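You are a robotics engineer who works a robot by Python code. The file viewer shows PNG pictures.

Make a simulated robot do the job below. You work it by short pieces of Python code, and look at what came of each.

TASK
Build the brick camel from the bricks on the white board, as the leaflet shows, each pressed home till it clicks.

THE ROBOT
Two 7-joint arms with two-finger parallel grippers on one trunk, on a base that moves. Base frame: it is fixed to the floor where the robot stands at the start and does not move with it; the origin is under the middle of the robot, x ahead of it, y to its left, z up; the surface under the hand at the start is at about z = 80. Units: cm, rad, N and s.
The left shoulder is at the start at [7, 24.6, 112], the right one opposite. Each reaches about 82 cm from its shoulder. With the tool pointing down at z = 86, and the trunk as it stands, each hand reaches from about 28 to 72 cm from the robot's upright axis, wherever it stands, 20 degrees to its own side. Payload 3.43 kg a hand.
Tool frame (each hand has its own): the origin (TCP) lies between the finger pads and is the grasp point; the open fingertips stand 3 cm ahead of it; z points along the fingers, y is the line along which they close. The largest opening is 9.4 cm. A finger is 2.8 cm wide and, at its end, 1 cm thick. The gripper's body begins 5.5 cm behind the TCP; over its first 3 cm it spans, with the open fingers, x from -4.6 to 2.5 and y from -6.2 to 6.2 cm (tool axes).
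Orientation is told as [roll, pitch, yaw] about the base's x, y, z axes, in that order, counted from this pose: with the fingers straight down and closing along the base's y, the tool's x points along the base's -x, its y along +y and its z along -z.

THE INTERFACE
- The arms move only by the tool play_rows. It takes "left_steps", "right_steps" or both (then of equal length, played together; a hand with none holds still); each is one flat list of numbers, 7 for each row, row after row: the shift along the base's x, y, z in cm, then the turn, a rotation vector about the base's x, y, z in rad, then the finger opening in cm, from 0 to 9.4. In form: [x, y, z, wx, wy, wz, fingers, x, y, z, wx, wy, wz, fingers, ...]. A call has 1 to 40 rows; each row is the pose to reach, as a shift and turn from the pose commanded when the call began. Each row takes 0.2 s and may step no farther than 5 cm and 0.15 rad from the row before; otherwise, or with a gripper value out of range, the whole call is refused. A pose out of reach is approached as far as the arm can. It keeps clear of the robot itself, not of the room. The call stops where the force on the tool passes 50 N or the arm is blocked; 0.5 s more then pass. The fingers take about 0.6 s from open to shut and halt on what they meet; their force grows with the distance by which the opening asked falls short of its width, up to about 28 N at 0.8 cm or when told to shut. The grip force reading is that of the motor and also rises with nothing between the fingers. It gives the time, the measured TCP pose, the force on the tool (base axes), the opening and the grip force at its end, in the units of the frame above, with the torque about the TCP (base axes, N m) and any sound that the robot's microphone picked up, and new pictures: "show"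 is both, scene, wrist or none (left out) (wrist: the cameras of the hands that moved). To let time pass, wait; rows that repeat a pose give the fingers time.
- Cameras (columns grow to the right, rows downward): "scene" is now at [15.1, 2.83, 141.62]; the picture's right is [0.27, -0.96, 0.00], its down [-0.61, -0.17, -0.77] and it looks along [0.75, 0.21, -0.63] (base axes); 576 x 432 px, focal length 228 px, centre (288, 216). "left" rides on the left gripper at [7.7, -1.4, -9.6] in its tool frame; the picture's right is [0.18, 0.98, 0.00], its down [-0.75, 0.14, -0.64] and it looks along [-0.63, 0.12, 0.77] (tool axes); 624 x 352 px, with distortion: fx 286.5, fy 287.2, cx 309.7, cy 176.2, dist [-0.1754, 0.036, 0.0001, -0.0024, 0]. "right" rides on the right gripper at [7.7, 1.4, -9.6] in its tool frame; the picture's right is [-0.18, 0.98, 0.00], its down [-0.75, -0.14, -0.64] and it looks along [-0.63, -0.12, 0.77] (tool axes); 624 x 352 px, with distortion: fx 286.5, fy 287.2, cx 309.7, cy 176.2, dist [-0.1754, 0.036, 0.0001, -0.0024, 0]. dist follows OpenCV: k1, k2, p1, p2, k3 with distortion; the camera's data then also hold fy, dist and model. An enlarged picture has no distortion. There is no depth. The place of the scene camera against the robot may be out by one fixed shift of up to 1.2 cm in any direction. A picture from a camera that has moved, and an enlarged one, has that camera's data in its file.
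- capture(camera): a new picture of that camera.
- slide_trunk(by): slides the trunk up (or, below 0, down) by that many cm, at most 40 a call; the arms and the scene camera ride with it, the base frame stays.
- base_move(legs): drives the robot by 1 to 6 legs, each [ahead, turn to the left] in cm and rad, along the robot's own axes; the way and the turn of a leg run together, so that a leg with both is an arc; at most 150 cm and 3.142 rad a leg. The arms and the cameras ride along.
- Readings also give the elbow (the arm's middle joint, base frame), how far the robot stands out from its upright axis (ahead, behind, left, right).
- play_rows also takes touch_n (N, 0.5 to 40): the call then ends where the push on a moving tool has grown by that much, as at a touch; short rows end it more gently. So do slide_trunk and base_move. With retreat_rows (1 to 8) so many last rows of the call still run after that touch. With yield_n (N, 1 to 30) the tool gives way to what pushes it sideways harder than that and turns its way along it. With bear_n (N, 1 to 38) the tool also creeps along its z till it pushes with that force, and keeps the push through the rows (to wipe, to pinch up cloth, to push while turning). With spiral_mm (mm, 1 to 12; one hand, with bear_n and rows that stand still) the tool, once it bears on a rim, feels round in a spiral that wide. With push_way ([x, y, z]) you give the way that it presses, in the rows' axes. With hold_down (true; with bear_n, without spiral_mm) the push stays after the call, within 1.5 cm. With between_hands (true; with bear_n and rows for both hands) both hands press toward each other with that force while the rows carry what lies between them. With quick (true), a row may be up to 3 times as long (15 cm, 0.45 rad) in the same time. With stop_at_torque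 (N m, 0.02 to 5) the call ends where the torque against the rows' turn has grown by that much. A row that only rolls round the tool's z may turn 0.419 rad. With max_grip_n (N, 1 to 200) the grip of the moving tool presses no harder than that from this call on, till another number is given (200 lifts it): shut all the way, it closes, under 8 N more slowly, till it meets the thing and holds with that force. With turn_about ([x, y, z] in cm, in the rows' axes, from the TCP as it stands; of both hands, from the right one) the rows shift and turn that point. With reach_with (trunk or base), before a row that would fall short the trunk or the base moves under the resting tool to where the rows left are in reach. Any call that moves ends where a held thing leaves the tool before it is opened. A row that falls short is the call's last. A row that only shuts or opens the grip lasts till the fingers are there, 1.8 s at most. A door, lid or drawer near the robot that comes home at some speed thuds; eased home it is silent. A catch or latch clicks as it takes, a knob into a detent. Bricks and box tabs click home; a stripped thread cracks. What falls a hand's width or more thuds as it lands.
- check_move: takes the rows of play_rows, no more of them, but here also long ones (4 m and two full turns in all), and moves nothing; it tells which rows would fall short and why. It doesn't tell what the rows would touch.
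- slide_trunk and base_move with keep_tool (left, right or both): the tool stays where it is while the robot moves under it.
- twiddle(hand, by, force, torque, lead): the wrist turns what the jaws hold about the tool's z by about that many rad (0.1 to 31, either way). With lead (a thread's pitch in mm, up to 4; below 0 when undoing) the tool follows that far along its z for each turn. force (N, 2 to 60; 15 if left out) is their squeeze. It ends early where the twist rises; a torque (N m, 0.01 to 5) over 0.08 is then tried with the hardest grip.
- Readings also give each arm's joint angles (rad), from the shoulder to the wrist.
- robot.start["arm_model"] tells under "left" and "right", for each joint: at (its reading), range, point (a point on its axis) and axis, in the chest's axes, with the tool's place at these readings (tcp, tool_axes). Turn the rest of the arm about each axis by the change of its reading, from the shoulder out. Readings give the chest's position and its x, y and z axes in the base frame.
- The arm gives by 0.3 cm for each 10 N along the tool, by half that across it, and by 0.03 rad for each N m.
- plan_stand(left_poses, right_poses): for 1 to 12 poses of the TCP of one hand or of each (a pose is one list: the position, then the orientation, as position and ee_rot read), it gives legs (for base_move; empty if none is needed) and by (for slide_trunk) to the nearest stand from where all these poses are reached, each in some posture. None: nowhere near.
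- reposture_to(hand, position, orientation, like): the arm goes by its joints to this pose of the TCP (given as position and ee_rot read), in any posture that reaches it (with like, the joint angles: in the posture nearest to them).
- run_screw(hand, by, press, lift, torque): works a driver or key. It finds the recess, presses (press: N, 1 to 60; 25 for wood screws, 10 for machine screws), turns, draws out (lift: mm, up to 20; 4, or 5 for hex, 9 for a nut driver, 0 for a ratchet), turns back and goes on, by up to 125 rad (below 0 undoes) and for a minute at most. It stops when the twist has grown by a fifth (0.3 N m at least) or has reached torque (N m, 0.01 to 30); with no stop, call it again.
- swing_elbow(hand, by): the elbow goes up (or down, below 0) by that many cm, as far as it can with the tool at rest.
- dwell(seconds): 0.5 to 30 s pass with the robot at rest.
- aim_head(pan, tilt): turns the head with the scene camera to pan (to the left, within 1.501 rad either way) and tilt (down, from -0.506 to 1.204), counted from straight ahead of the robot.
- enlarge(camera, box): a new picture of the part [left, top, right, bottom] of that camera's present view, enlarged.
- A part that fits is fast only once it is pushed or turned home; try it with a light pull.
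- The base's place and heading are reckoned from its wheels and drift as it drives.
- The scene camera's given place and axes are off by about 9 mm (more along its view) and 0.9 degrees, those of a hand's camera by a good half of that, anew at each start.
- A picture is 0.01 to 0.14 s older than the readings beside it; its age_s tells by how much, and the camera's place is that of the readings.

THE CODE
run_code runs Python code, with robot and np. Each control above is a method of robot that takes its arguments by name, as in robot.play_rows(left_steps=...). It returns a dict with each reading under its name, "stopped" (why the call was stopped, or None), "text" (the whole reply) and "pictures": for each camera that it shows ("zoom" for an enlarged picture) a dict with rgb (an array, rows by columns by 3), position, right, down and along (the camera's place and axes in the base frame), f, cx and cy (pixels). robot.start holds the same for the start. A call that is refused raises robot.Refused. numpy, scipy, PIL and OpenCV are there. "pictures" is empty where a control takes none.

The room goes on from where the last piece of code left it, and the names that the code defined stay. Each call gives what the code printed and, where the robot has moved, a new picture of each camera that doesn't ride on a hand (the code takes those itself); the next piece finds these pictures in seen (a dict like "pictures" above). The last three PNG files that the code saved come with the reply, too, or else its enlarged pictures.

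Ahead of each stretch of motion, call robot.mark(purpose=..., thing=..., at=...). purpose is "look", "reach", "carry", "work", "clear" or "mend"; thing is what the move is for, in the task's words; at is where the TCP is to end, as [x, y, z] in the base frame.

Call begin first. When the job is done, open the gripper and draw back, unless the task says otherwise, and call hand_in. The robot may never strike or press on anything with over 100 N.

Request:
begin()

```text
The code runs in /workdir/runs/start0.
clock: 0.0
left_position: [46.48, 35.99, 107.05]
left_ee_rot: [0.001, -0.001, 0.001]
left_contact_force: [-0.1, 0.7, 0.1]
left_moment: [0.0, 0.0, 0.02]
left_gripper_width: 9.4
left_gripper_force: 0.2
left_joint angles: [2.868, -0.031, -0.34, 1.81, 0.492, -1.278, -0.03]
left_elbow: [17.6, 24.77, 139.12]
right_position: [53.35, -6.24, 112.39]
right_ee_rot: [-0.001, 0.0, 0.0]
right_contact_force: [-0.1, -0.5, -0.7]
right_moment: [0.01, -0.01, 0.01]
right_gripper_width: 9.38
right_gripper_force: 0.0
right_joint angles: [2.37, 0.216, 0.956, 1.283, 1.852, 1.817, -2.925]
right_elbow: [28.4, -28.24, 131.49]
trunk travel left (down, up): [-70.0, 14.0]
robot x, y, heading: [-0.16, 0.11, -0.0]
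stands out: [58.7, 27.2, 42.2, 36.3]
chest position: [-0.03, -0.01, 112.06]
chest axes: [[1.0, 0.0, -0.0001], [0.0, 1.0, -0.0001], [0.0001, 0.0001, 1.0]]
head pan, tilt: [0.272, 0.686]
at 0 s; pictures: scene
```

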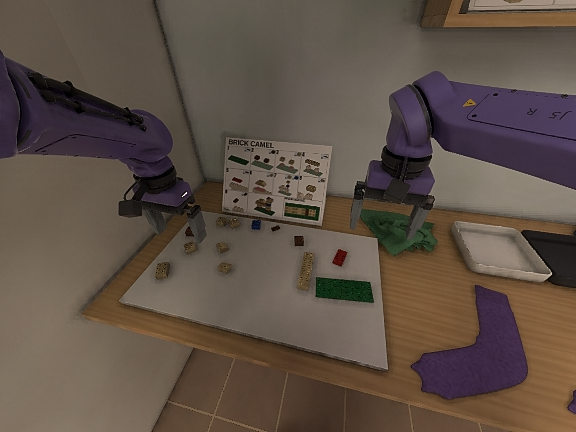

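```python
from PIL import Image
import cv2
print(robot.start.keys())
r=robot.enlarge(camera="scene", box=[215,130,340,230])
z=r['pictures']['zoom']
print({k:(v if k!='rgb' else v.shape) for k,v in z.items()})
Image.fromarray(z['rgb']).save('leaf.png')
r=robot.enlarge(camera="scene", box=[140,200,390,320])
z=r['pictures']['zoom']
Image.fromarray(z['rgb']).save('board.png')
print(r['text'])
```

```text
dict_keys(['stopped', 'text', 'clock', 'left_position', 'left_ee_rot', 'left_contact_force', 'left_moment', 'left_gripper_width', 'left_gripper_force', 'left_joint angles', 'left_elbow', 'right_position', 'right_ee_rot', 'right_contact_force', 'right_moment', 'right_gripper_width', 'right_gripper_force', 'right_joint angles', 'right_elbow', 'trunk travel left (down, up)', 'robot x, y, heading', 'stands out', 'chest position', 'chest axes', 'head pan, tilt', 'pictures', 'arm_model'])
{'position': array([ 15.1 ,   2.83, 141.62]), 'right': array([ 0.2694, -0.963 ,  0.    ]), 'down': array([-0.6099, -0.1706, -0.7739]), 'along': array([ 0.7453,  0.2084, -0.6334]), 'f': 985.8, 'cx': 333.4, 'cy': 371.5, 'age_s': 0.028, 'rgb': (432, 576, 3)}
2.30 times; it has an f, cx and cy of its own
at 0 s; pictures: leaf.png, board.png
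```

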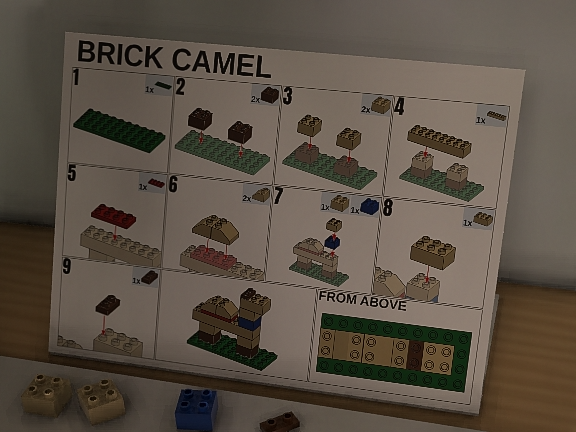

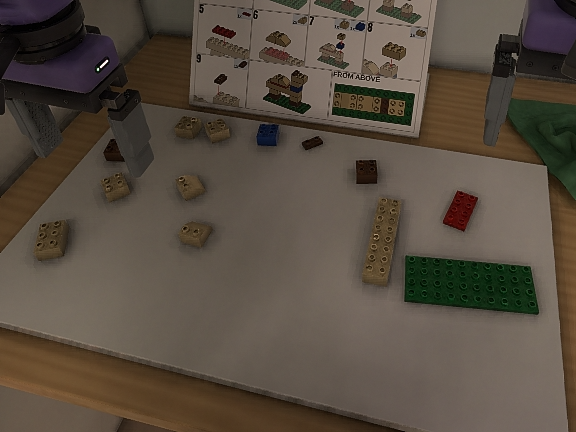

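```python
def zoom(cam, box, name=None, scale=1, gain=1.0):
    r=robot.enlarge(camera=cam, box=[float(b) for b in box])
    z=r['pictures']['zoom']
    if name:
        im=np.clip(z['rgb'].astype(float)*gain,0,255).astype(np.uint8)
        if scale!=1: im=cv2.resize(im,None,fx=scale,fy=scale,interpolation=cv2.INTER_CUBIC)
        Image.fromarray(im).save(name)
    return z
zoom('scene',[224,141,284,186],'a.png',2,1.7)
zoom('scene',[272,145,332,190],'b.png',2,1.7)
zoom('scene',[220,177,280,222],'c.png',2,1.7);
```

```text
at 0 s; pictures: a.png, b.png, c.png
```

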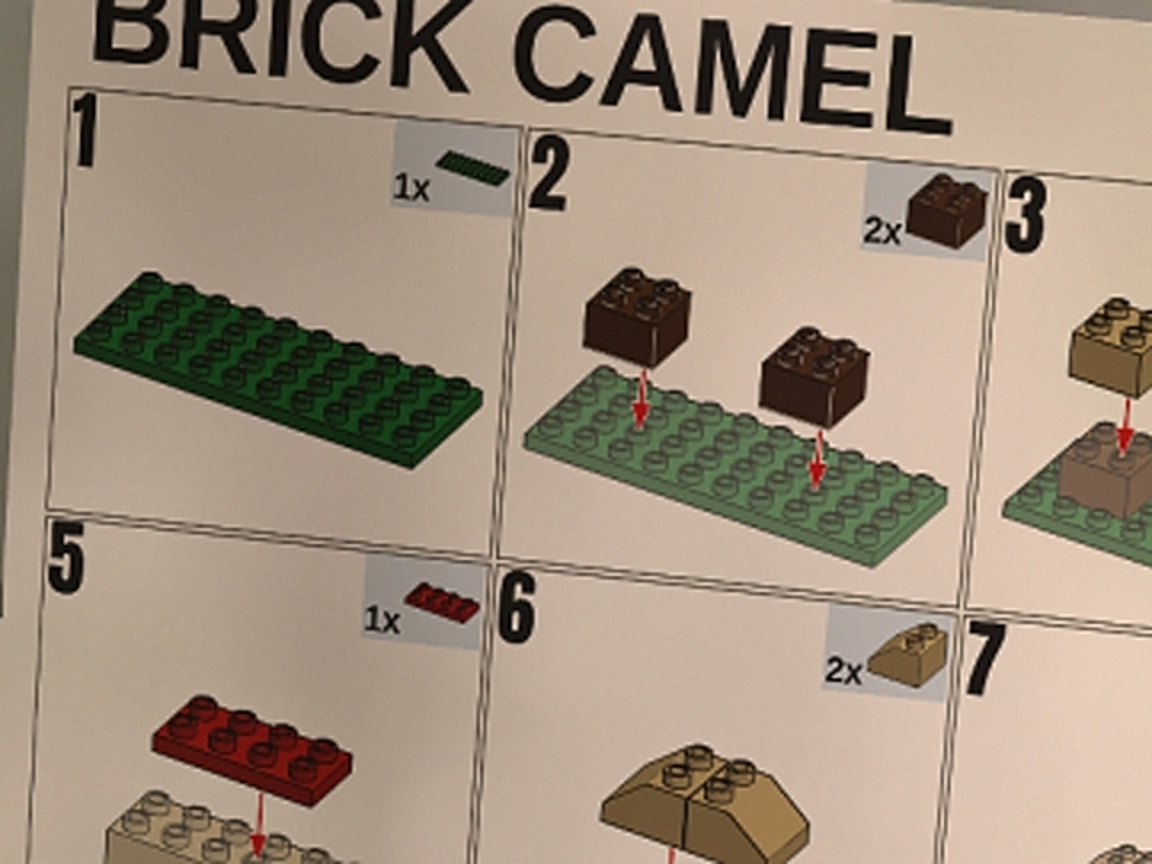

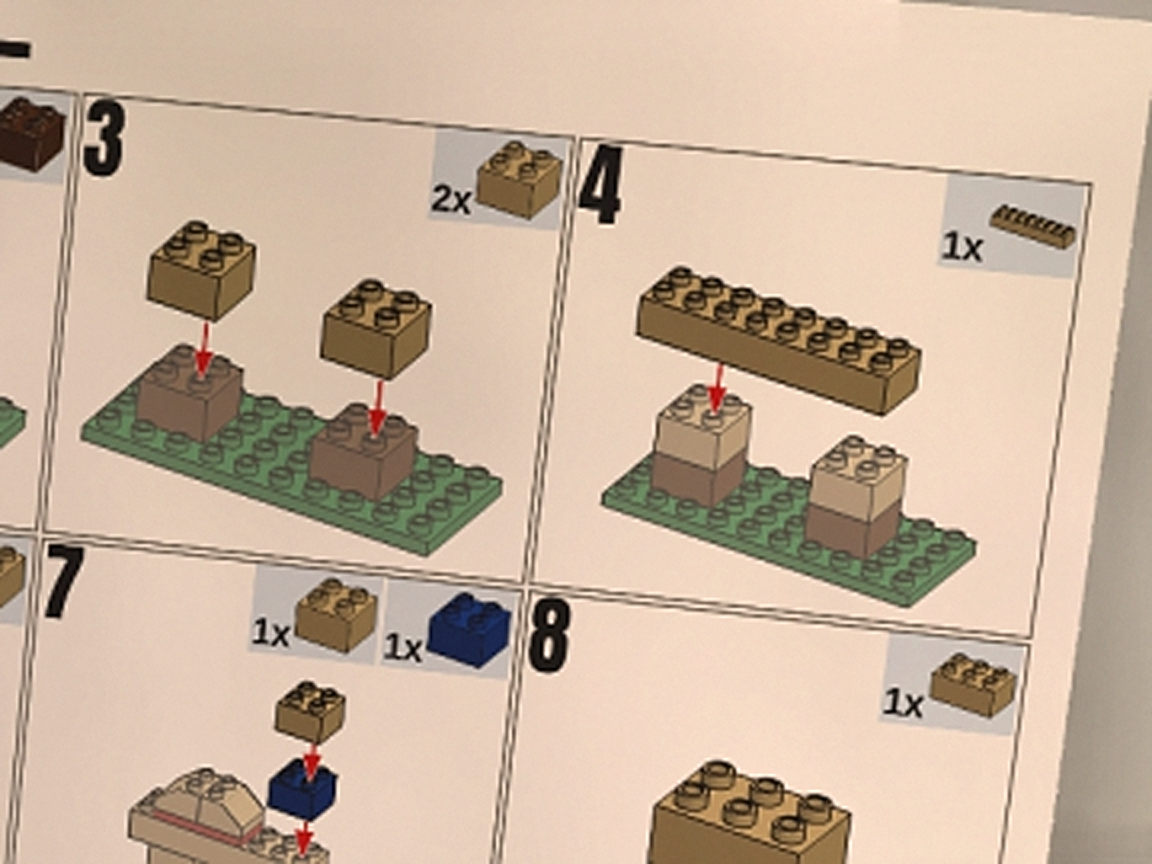

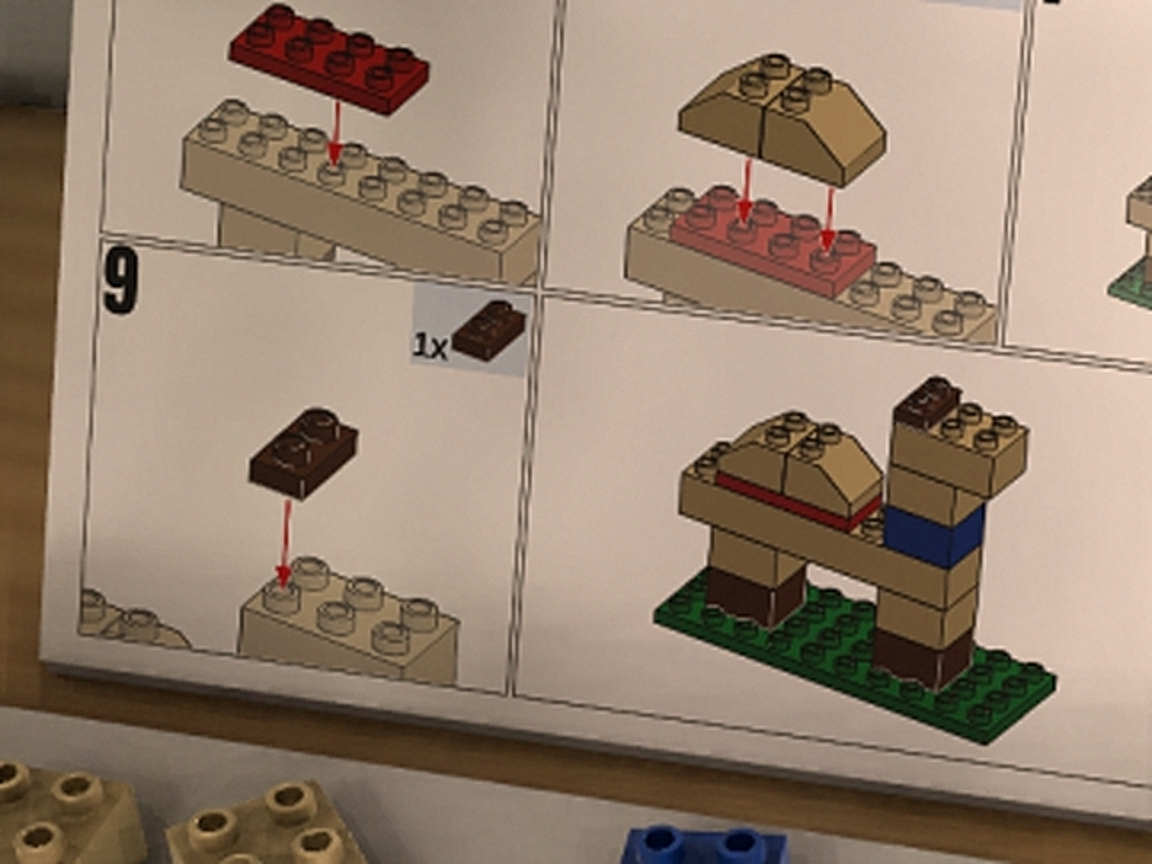

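```python
zoom('scene',[270,170,330,215],'a.png',2,1.7)
zoom('scene',[279,192,327,228],'b.png',2,2.0)
zoom('scene',[247,146,303,188],'c.png',2,1.7);
```

```text
at 0 s; pictures: a.png, b.png, c.png
```

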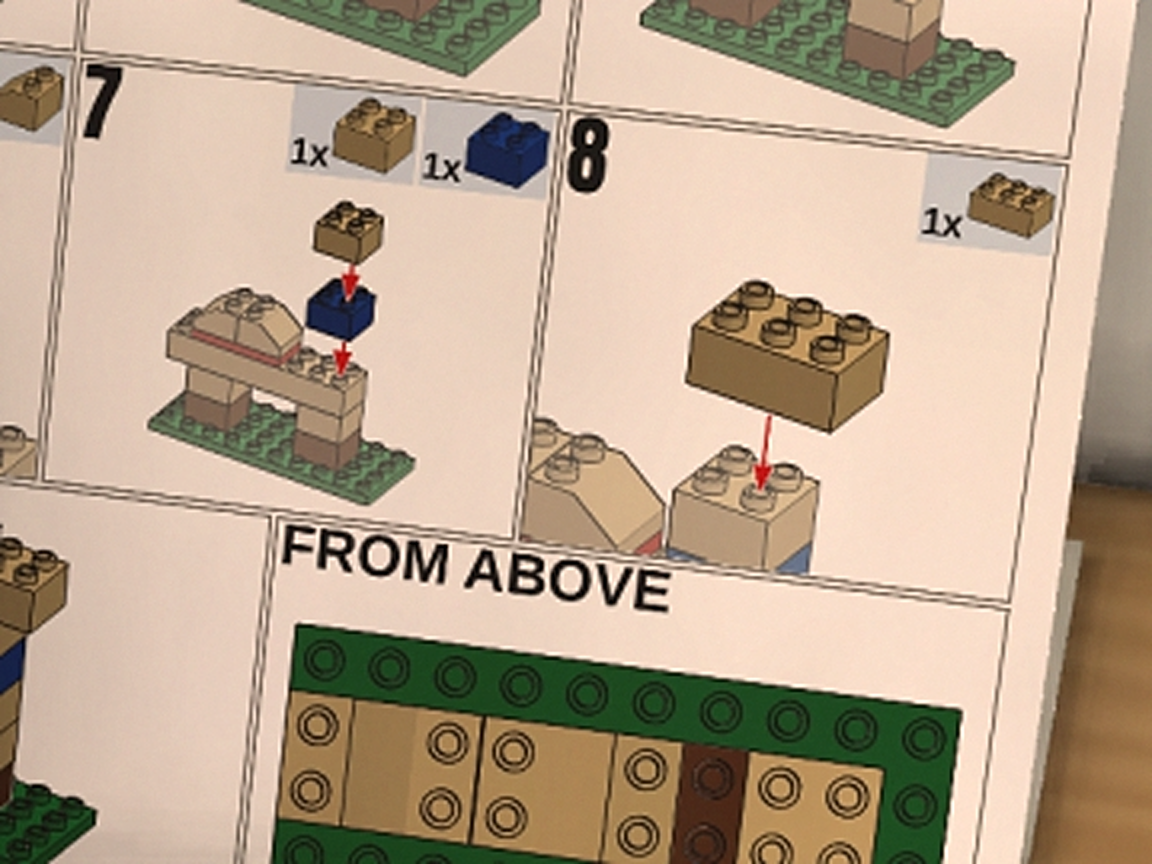

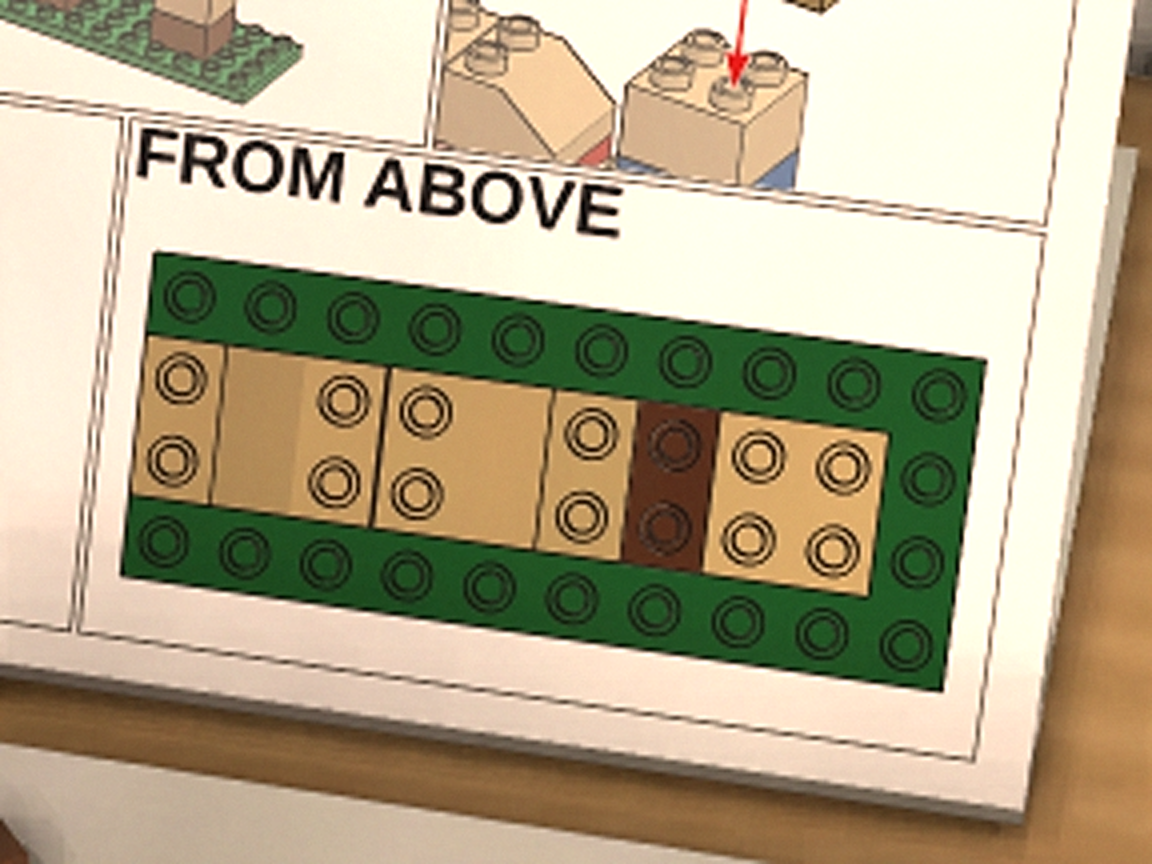

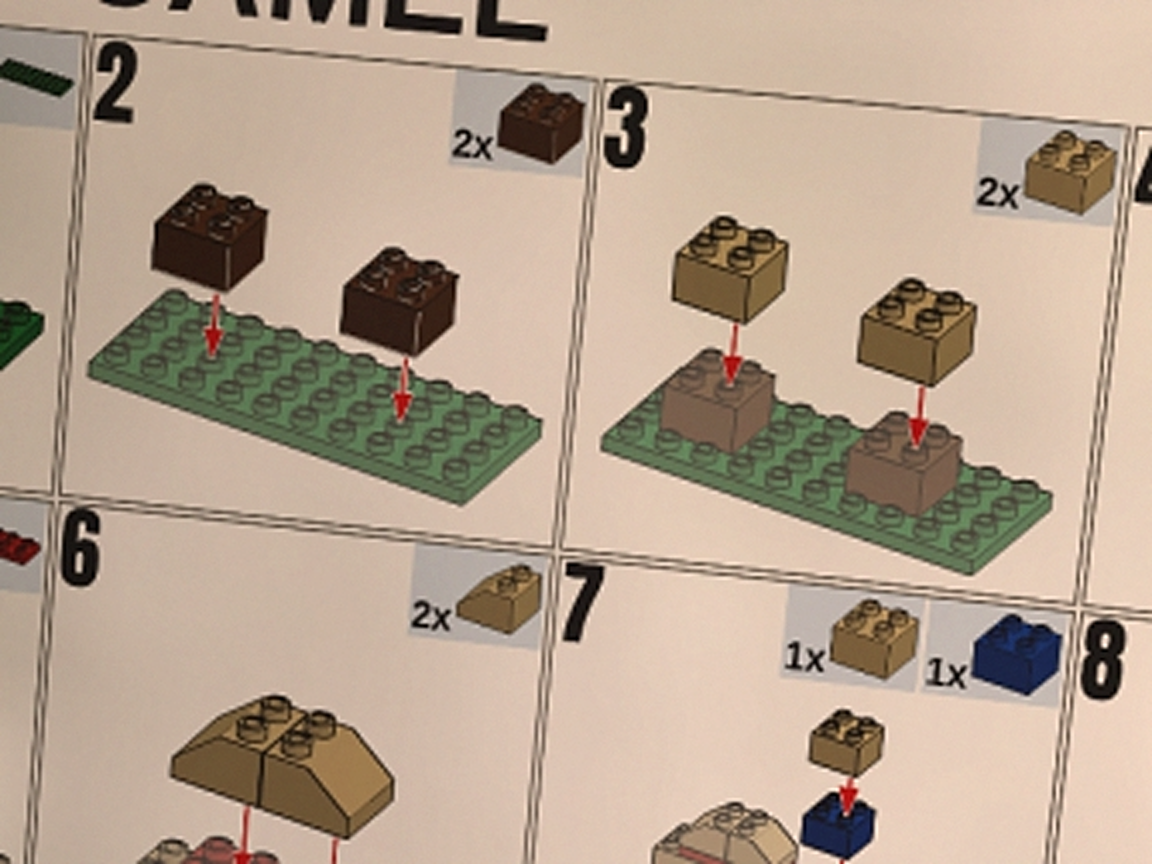

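```python
zA=zoom('scene',[145,205,265,295],'a.png',2,1.8)
zB=zoom('scene',[265,215,385,305],'b.png',2,1.8)
cl=robot.capture(camera='left')['pictures']['left']; cr=robot.capture(camera='right')['pictures']['right']
Image.fromarray(np.vstack([cl['rgb'],cr['rgb']])).resize((1248,1408),Image.BICUBIC).save('c.png')
for c in (cl,cr): print({k:(v if k!='rgb' else v.shape) for k,v in c.items()})
print(robot.start['arm_model'])
```

```text
{'position': array([ 38.77,  34.53, 116.78]), 'right': array([-1.841e-01,  9.829e-01, -3.000e-04]), 'down': array([0.7541, 0.1414, 0.6414]), 'along': array([ 0.6305,  0.1178, -0.7672]), 'f': 286.5, 'cx': 309.7, 'cy': 176.2, 'fy': 287.2, 'dist': array([-1.754e-01,  3.600e-02,  1.000e-04, -2.400e-03,  0.000e+00]), 'model': 'radial', 'age_s': 0.037, 'rgb': (352, 624, 3)}
{'position': array([ 45.87,  -4.84, 121.99]), 'right': array([1.861e-01, 9.825e-01, 3.000e-04]), 'down': array([ 0.7533, -0.1429,  0.6419]), 'along': array([ 0.6309, -0.1192, -0.7667]), 'f': 286.5, 'cx': 309.7, 'cy': 176.2, 'fy': 287.2, 'dist': array([-1.754e-01,  3.600e-02,  1.000e-04, -2.400e-03,  0.000e+00]), 'model': 'radial', 'age_s': 0.031, 'rgb': (352, 624, 3)}
{'left': {'at': [2.86723, -0.03194, -0.34104, 1.81078, 0.49148, -1.27758, -0.02967], 'range': [[-1.15192, 2.96706], [-0.40143, 2.56563], [-2.56563, 2.56563], [0.03491, 2.51327], [-2.86234, 2.86234], [-2.86234, 2.86234], [-3.00197, 3.00197]], 'point': [[6.98, 17.7, 0.01], [6.98, 24.62, 0.01], [9.33, 24.34, 8.37], [17.52, 24.69, 27.14], [27.71, 28.39, 24.75], [46.36, 35.94, 14.14], [46.36, 35.94, 8.64]], 'axis': [[0.0, -1.0, -0.0001], [-0.9627, 0.0, 0.2707], [-0.2706, 0.032, -0.9622], [-0.3138, 0.9419, 0.1196], [-0.8197, -0.3323, 0.4665], [0.0254, -0.8655, 0.5002], [-0.0005, 0.0001, 1.0]], 'slides': [False, False, False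, False, False, False, False], 'tcp': [46.37, 35.94, -4.86], 'tool_axes': [[-1.0, 0.0, -0.0005], [0.0, 1.0, -0.0001], [0.0005, -0.0001, -1.0]]}, 'right': {'at': [2.36981, 0.21572, 0.95627, 1.28352, 1.85127, 1.81654, -2.92587], 'range': [[-1.15192, 2.96706], [-0.40143, 2.56563], [-2.56563, 2.56563], [0.03491, 2.51327], [-2.86234, 2.86234], [-2.86234, 2.86234], [-3.00197, 3.00197]], 'point': [[6.98, -17.71, 0.01], [6.98, -24.64, 0.01], [12.9, -26.49, 6.09], [28.29, -28.47, 19.46], [37.34, -22.2, 20.97], [53.4, -6.17, 19.44], [53.41, -6.17, 13.94]], 'axis': [[0.0, -1.0, -0.0001], [0.7168, 0.0, -0.6973], [0.6811, -0.2141, 0.7002], [-0.4996, 0.5632, 0.6582], [0.7063, 0.7047, -0.067], [-0.1838, 0.8465, -0.4997], [0.0004, 0.0006, -1.0]], 'slides': [False, False, False, False, False, False, False], 'tcp': [53.41, -6.16, 0.44], 'tool_axes': [[-1.0, 0.0016, -0.0004], [0.0016, 1.0, 0.0006], [0.0004, 0.0006, -1.0]]}}
at 0 s; pictures: a.png, b.png, c.png
```

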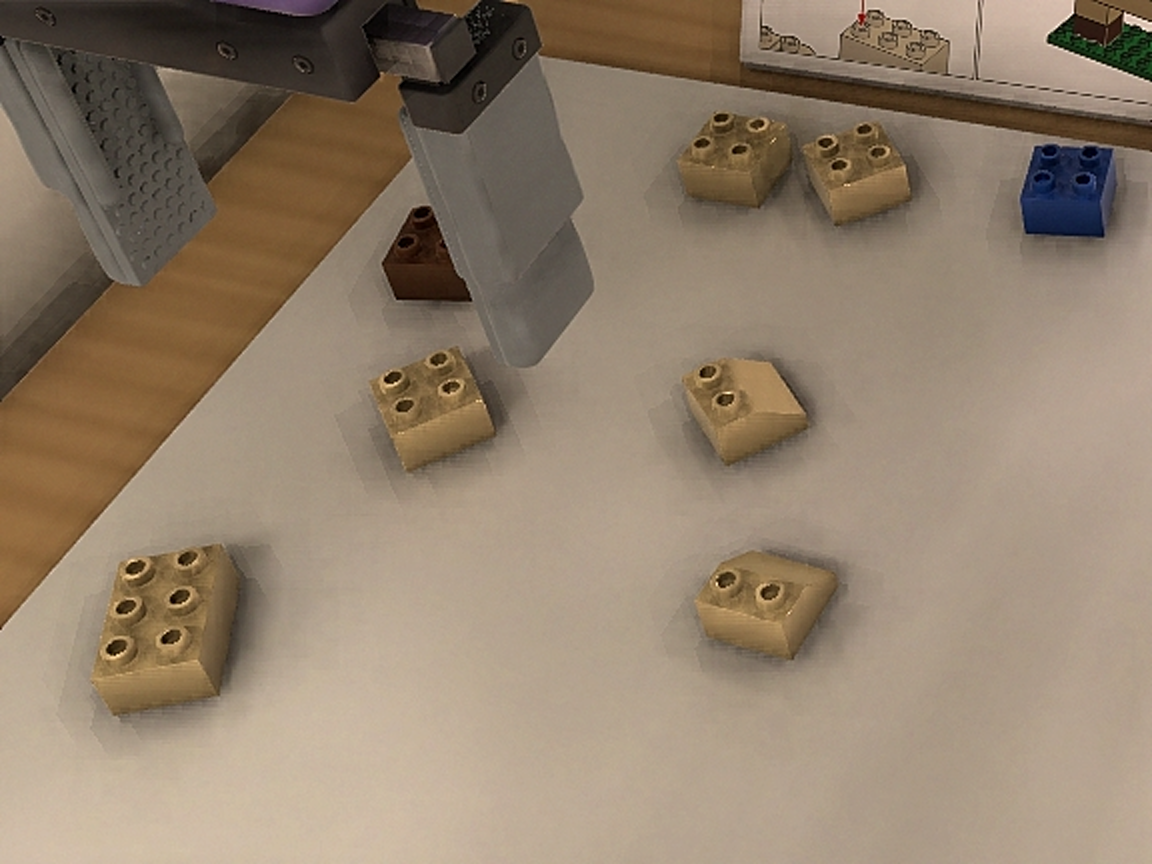

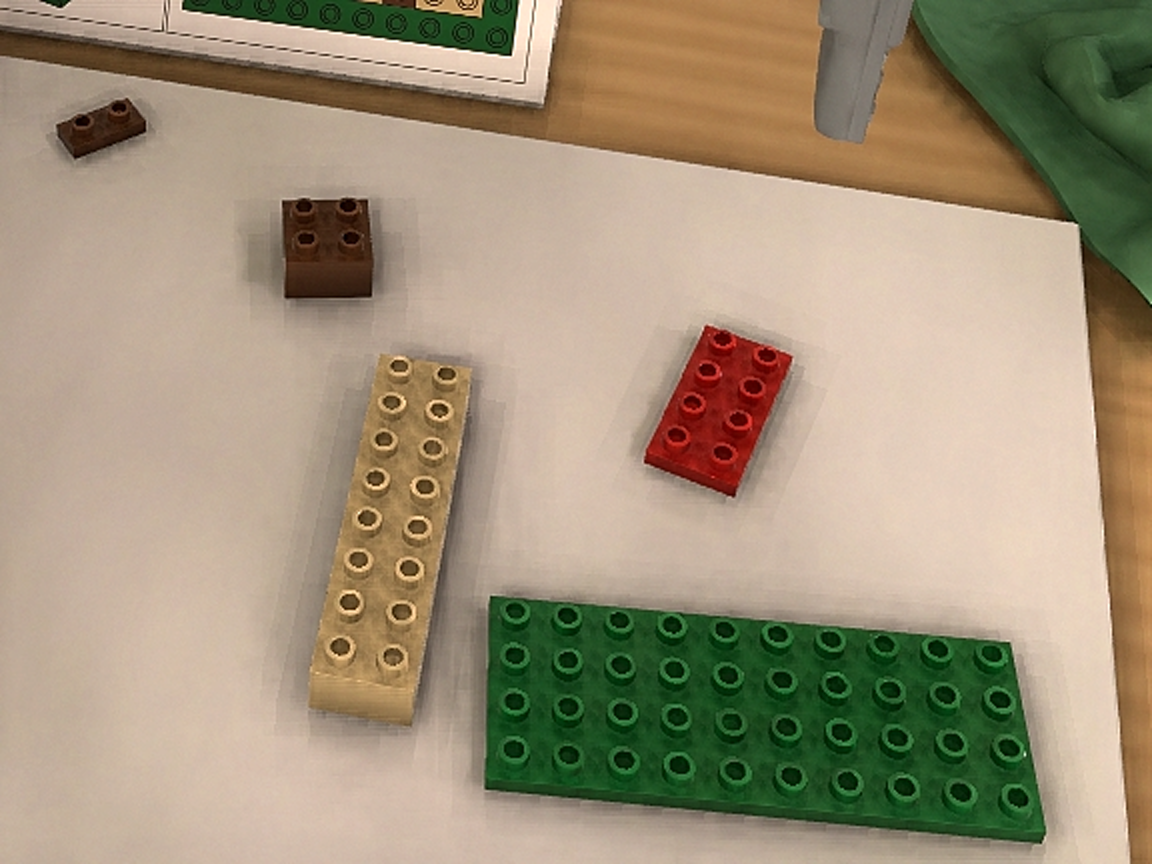

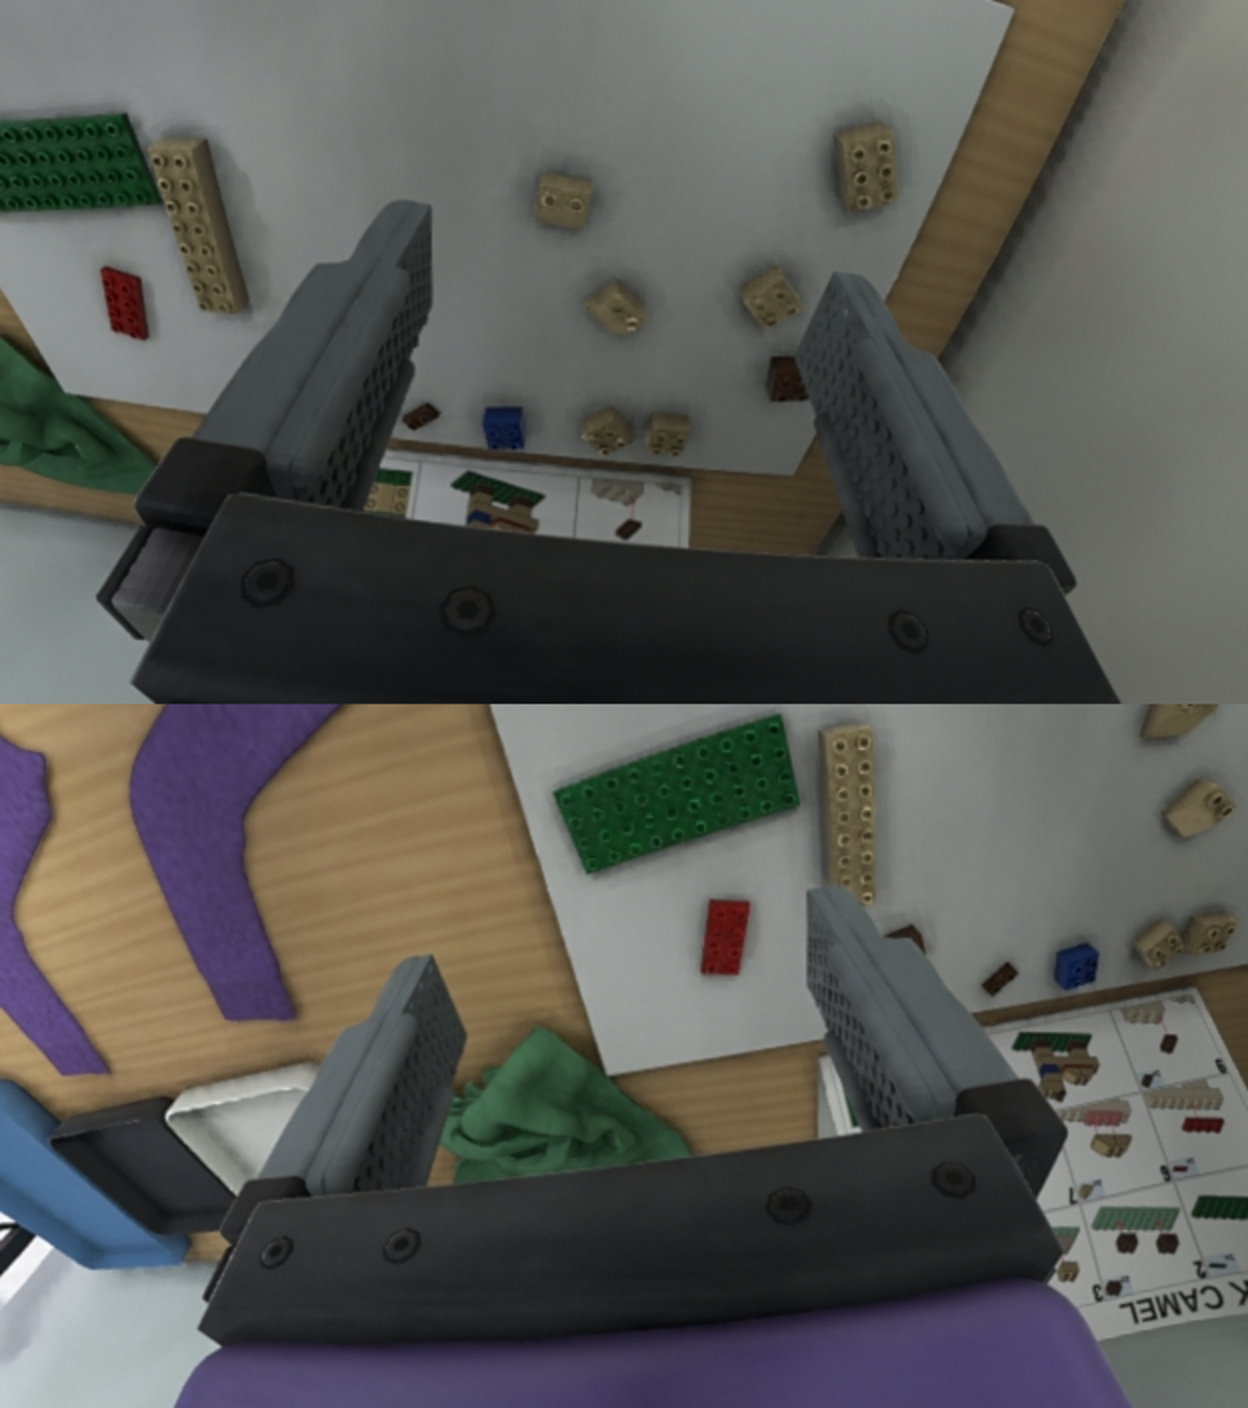

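```python
import pickle, os
from scipy.spatial.transform import Rotation as Rot
from scipy.optimize import least_squares
def camR(c): return np.array([c['right'],c['down'],c['along']],float)
def proj(c,P):
    P=np.atleast_2d(P); q=(P-c['position'])@camR(c).T
    x=q[:,0]/q[:,2]; y=q[:,1]/q[:,2]
    if 'dist' in c and c['dist'] is not None:
        k1,k2,p1,p2,k3=c['dist']; r2=x*x+y*y; d=1+k1*r2+k2*r2*r2+k3*r2**3
        x,y=x*d+2*p1*x*y+p2*(r2+2*x*x), y*d+p1*(r2+2*y*y)+2*p2*x*y
    return np.stack([c['f']*x+c['cx'],c.get('fy',c['f'])*y+c['cy']],1)
def ray(c,uv):
    uv=np.atleast_2d(np.array(uv,float))
    K=np.array([[c['f'],0,c['cx']],[0,c.get('fy',c['f']),c['cy']],[0,0,1.]])
    if 'dist' in c and c['dist'] is not None:
        n=cv2.undistortPointsIter(uv.reshape(-1,1,2),K,np.array(c['dist']),None,None,(3,50,1e-9)).reshape(-1,2)
    else: n=(uv-K[:2,2])/np.array([K[0,0],K[1,1]])
    d=np.c_[n,np.ones(len(n))]@camR(c)
    return d/np.linalg.norm(d,axis=1,keepdims=True)
def onz(c,uv,z):
    d=ray(c,uv); t=(z-c['position'][2])/d[:,2]
    return c['position']+d*t[:,None]
def tri(cs,uvs):
    A=np.zeros((3,3));b=np.zeros(3)
    for c,uv in zip(cs,uvs):
        d=ray(c,uv)[0];M=np.eye(3)-np.outer(d,d);A+=M;b+=M@c['position']
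    return np.linalg.solve(A,b)
# plate corner studs
print(onz(zB,np.array([[514,610],[990,654],[1018,797],[513,748]])/2,81.2))
print(onz(cr,np.array([[775,729-704],[566,798-704],[592,862-704],[790,796-704]])/2,81.2))
zr=zoom('right',[270,0,450,101],'a.png',2,1.8)
print({k:(v if k!='rgb' else v.shape) for k,v in zr.items()})
zl=zoom('left',[0,45,180,146],'b.png',2,1.8)
zl2=zoom('left',[255,70,425,166],'c.png',2,1.8)
print({k:(v if k!='rgb' else v.shape) for k,v in zl.items()})
```

```text
[[ 58.99218626   5.17147615  81.2       ]
 [ 61.44767268  -9.79340979  81.2       ]
 [ 56.46875663 -10.64775979  81.2       ]
 [ 53.99540047   4.34745667  81.2       ]]
[[ 53.63358021   4.23940114  81.2       ]
 [ 55.84156063 -10.45995047  81.2       ]
 [ 60.78772244  -9.68810247  81.2       ]
 [ 58.32134198   5.02697332  81.2       ]]
{'position': array([ 45.87,  -4.84, 121.99]), 'right': array([1.861e-01, 9.825e-01, 3.000e-04]), 'down': array([ 0.7533, -0.1429,  0.6419]), 'along': array([ 0.6309, -0.1192, -0.7667]), 'f': 811.8, 'cx': 145.4, 'cy': 565.9, 'age_s': 0.031, 'rgb': (350, 624, 3)}
{'position': array([ 38.77,  34.53, 116.78]), 'right': array([-1.841e-01,  9.829e-01, -3.000e-04]), 'down': array([0.7541, 0.1414, 0.6414]), 'along': array([ 0.6305,  0.1178, -0.7672]), 'f': 706.5, 'cx': 955.5, 'cy': 416.6, 'age_s': 0.037, 'rgb': (350, 624, 3)}
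at 0 s; pictures: a.png, b.png, c.png
```

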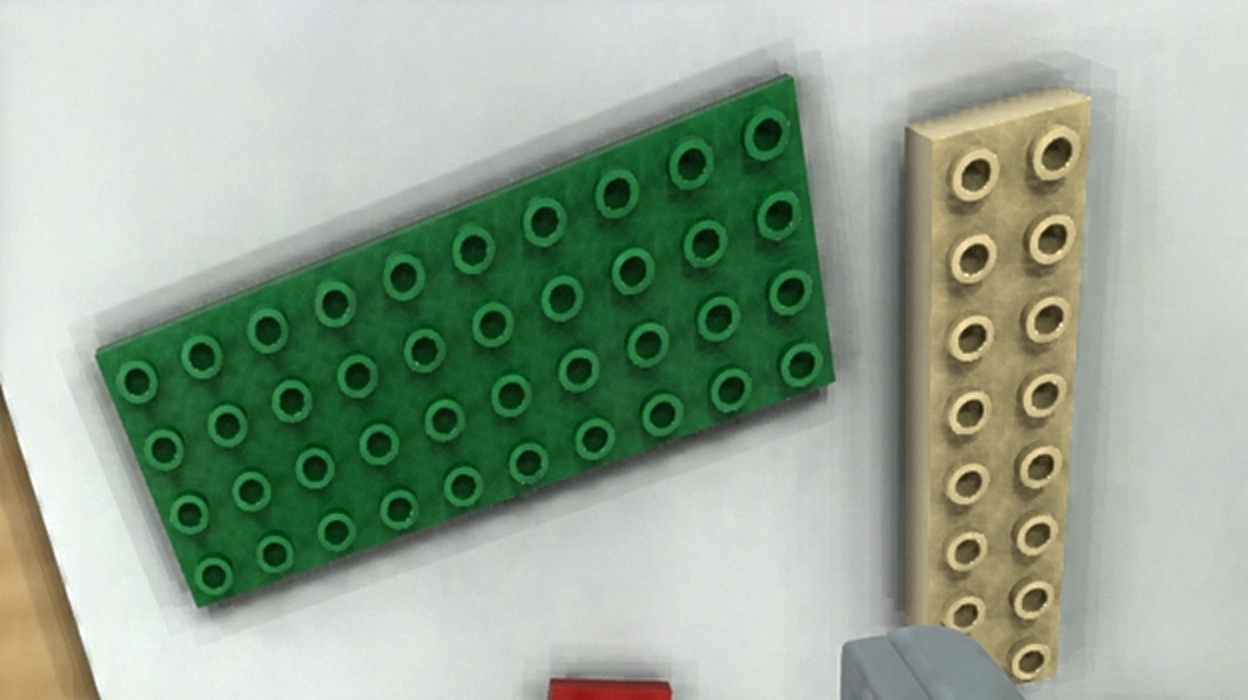

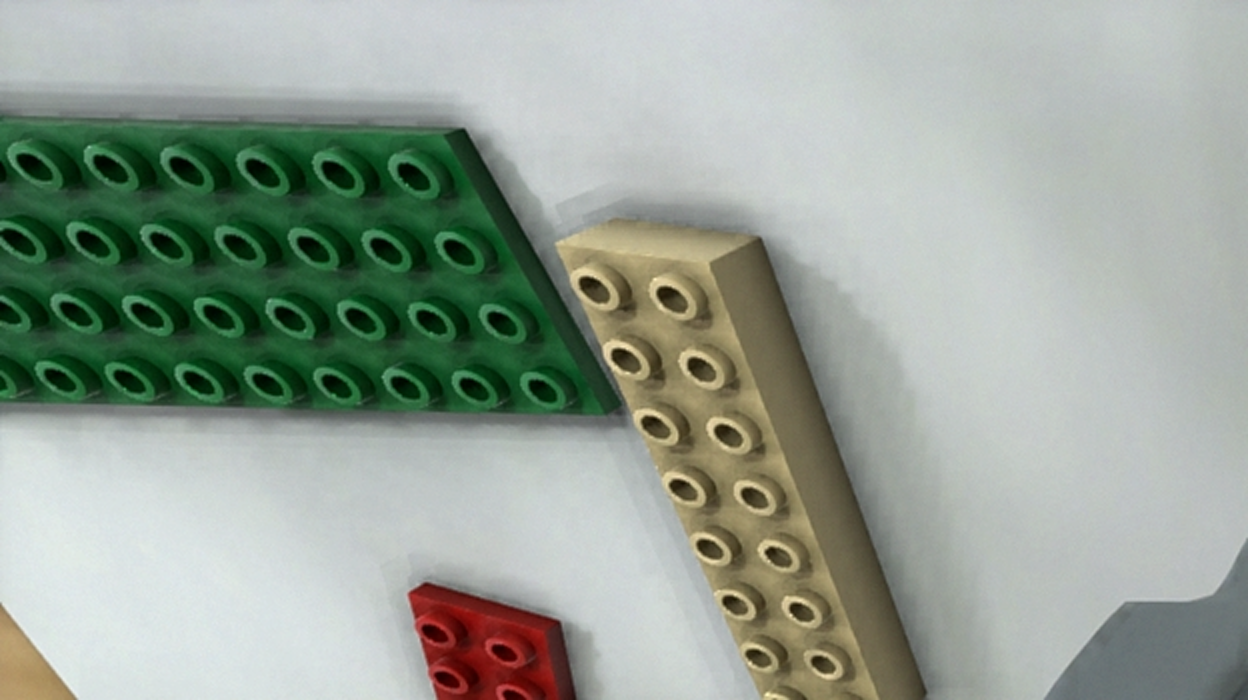

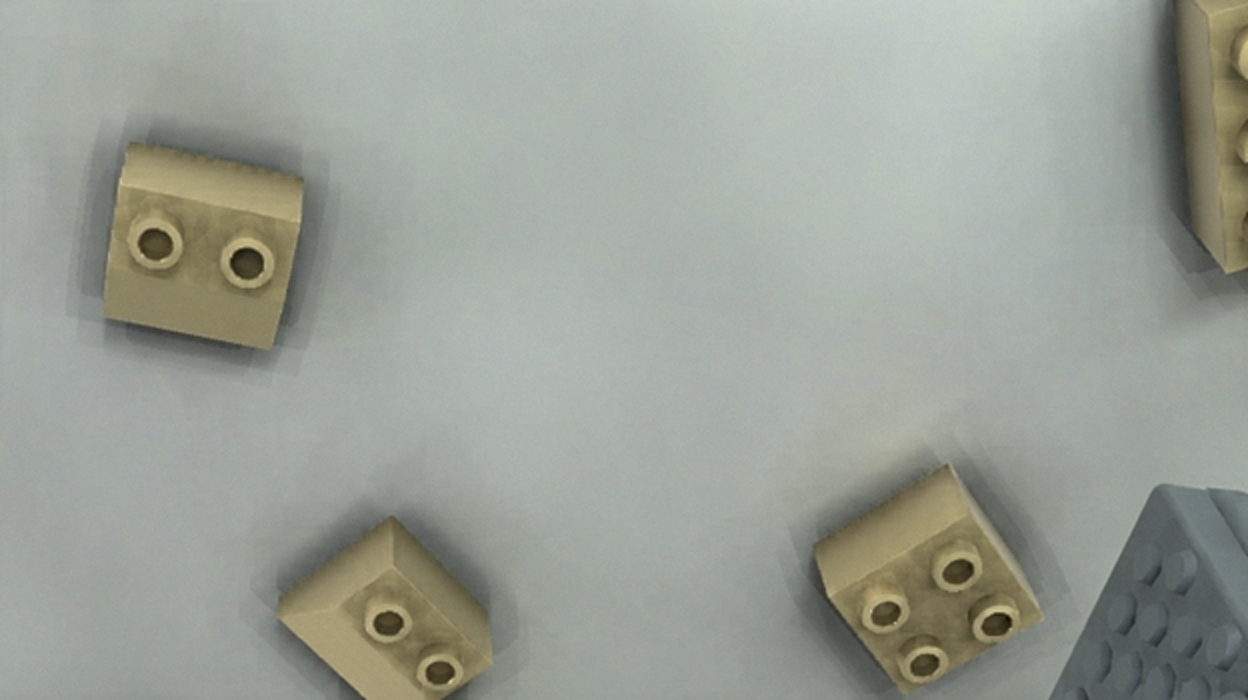

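```python
from scipy import ndimage as ndi
PITCH=1.6; HB=1.92; HP=0.64; HS=0.36
def grid(n,m): return np.array([[(i-(n-1)/2),(j-(m-1)/2)] for i in range(n) for j in range(m)])
SH={'plate':(grid(10,4),HP,10,4),'22':(grid(2,2),HB,2,2),'82':(grid(8,2),HB,8,2),'32':(grid(3,2),HB,3,2),'42p':(grid(4,2),HP,4,2),'12p':(grid(1,2),HP,1,2),
    'slope':(np.array([[-.5,-.5],[-.5,.5]]),HB,2,2)}   # slope falls toward local +x
def R2(a): return np.array([[np.cos(a),-np.sin(a)],[np.sin(a),np.cos(a)]])
def studs(kind,x,y,yaw,zb,pitch=None):
    p=pitch or PITCH
    g=SH[kind][0]*p@R2(yaw).T+[x,y]
    return np.c_[g,np.full(len(g),zb+(SH[kind][1]+HS)*p/1.6)]
def fitpose(kind,pts,idx):
    g=SH[kind][0][idx]*PITCH; a=g-g.mean(0); b=pts[:,:2]-pts[:,:2].mean(0)
    yaw=np.arctan2((a[:,0]*b[:,1]-a[:,1]*b[:,0]).sum(),(a*b).sum())
    c=pts[:,:2].mean(0)-R2(yaw)@g.mean(0)
    return [c[0],c[1],yaw]
ZB=81.0
init={ # name: kind, view, stud pixels (in the doubled pictures), indexes
'plate':('plate',zB,[[514,610],[513,748],[990,654],[1018,797]],[3,0,39,36]),
'body':('82',zB,[[340,648],[393,656],[398,367],[446,374]],[1,0,15,14]),
'red':('42p',zB,[[677,435],[723,453],[721,340],[767,356]],[1,0,7,6]),
'brown1':('22',zB,[[305,239],[350,238],[303,207],[347,206]],[1,0,3,2]),
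'ears':('12p',zB,[[82,122],[120,106]],[1,0]),
'blue':('22',zA,[[1044,180],[1084,180],[1050,151],[1090,151]],[1,0,3,2]),
'tanA':('22',zA,[[839,164],[879,152],[826,143],[864,130]],[1,0,3,2]),
'tanB':('22',zA,[[701,144],[739,150],[722,119],[759,124]],[1,0,3,2]),
'tanC':('22',zA,[[404,406],[451,387],[392,378],[439,359]],[1,0,3,2]),
'head':('32',zA,[[118,648],[173,637],[135,568],[188,558]],[1,0,5,4]),
'slopeA':('slope',zA,[[725,580],[770,592]],[1,0]),
'slopeB':('slope',zA,[[708,372],[725,399]],[1,0]),
'brown2':('22',zA,[[406,243],[421,213]],[1,3]),
}
PC={}
for n,(k,v,uv,idx) in init.items():
    pts=onz(v,np.array(uv)/2,ZB+SH[k][1]+HS)
    PC[n]=[k]+fitpose(k,pts,idx)
    print(n,np.round(PC[n][1:],2), np.round(np.linalg.norm(pts[0]-pts[1]),2))
def rectify(c,center,z,half,res=0.02,yaw=0):
    n=int(round(2*half/res))+1
    u=(np.arange(n)-(n-1)/2)*res
    U,V=np.meshgrid(u,u)   # col -> -y (local), row -> -x (local)
    xy=np.stack([-V.ravel(),-U.ravel()],1)@R2(yaw).T+np.array(center[:2])
    uv=proj(c,np.c_[xy,np.full(len(xy),z)]).astype(np.float32).reshape(n,n,2)
    return cv2.remap(c['rgb'],uv[...,0]+PO,uv[...,1]+PO,cv2.INTER_CUBIC)
PO=-0.5
cs=robot.capture(camera='scene')['pictures']['scene']
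for nm,c in (('s',cs),('l',cl),('r',cr)):
    globals()['im'+nm]=rectify(c,[62,20],82.5,38,0.08)
Image.fromarray(np.clip(np.hstack([ims[250:750],iml[250:750],imr[250:750]]).reshape(500,3,-1,3).transpose(1,0,2,3).reshape(1500,-1,3)*1.6,0,255).astype(np.uint8)).save('a.png')
```

```text
plate [57.16 -2.66 -1.41] 5.0
body [6.058e+01 9.550e+00 6.000e-02] 1.65
red [69.31 -0.43 -0.21] 1.66
brown1 [72.66 14.81  0.3 ] 1.68
ears [77.5  25.33  0.85] 1.79
blue [76.7  32.97  0.26] 1.61
tanA [75.38 41.91  0.79] 1.68
tanB [7.479e+01 4.713e+01 2.000e-02] 1.69
tanC [59.09 51.1   0.86] 1.67
head [48.08 53.73  0.53] 1.65
slopeA [ 5.474e+01  3.520e+01 -3.000e-02] 1.68
slopeB [62.46 40.17 -0.69] 1.63
brown2 [66.47 55.57  0.27] 1.75
at 0 s; pictures: a.png
```

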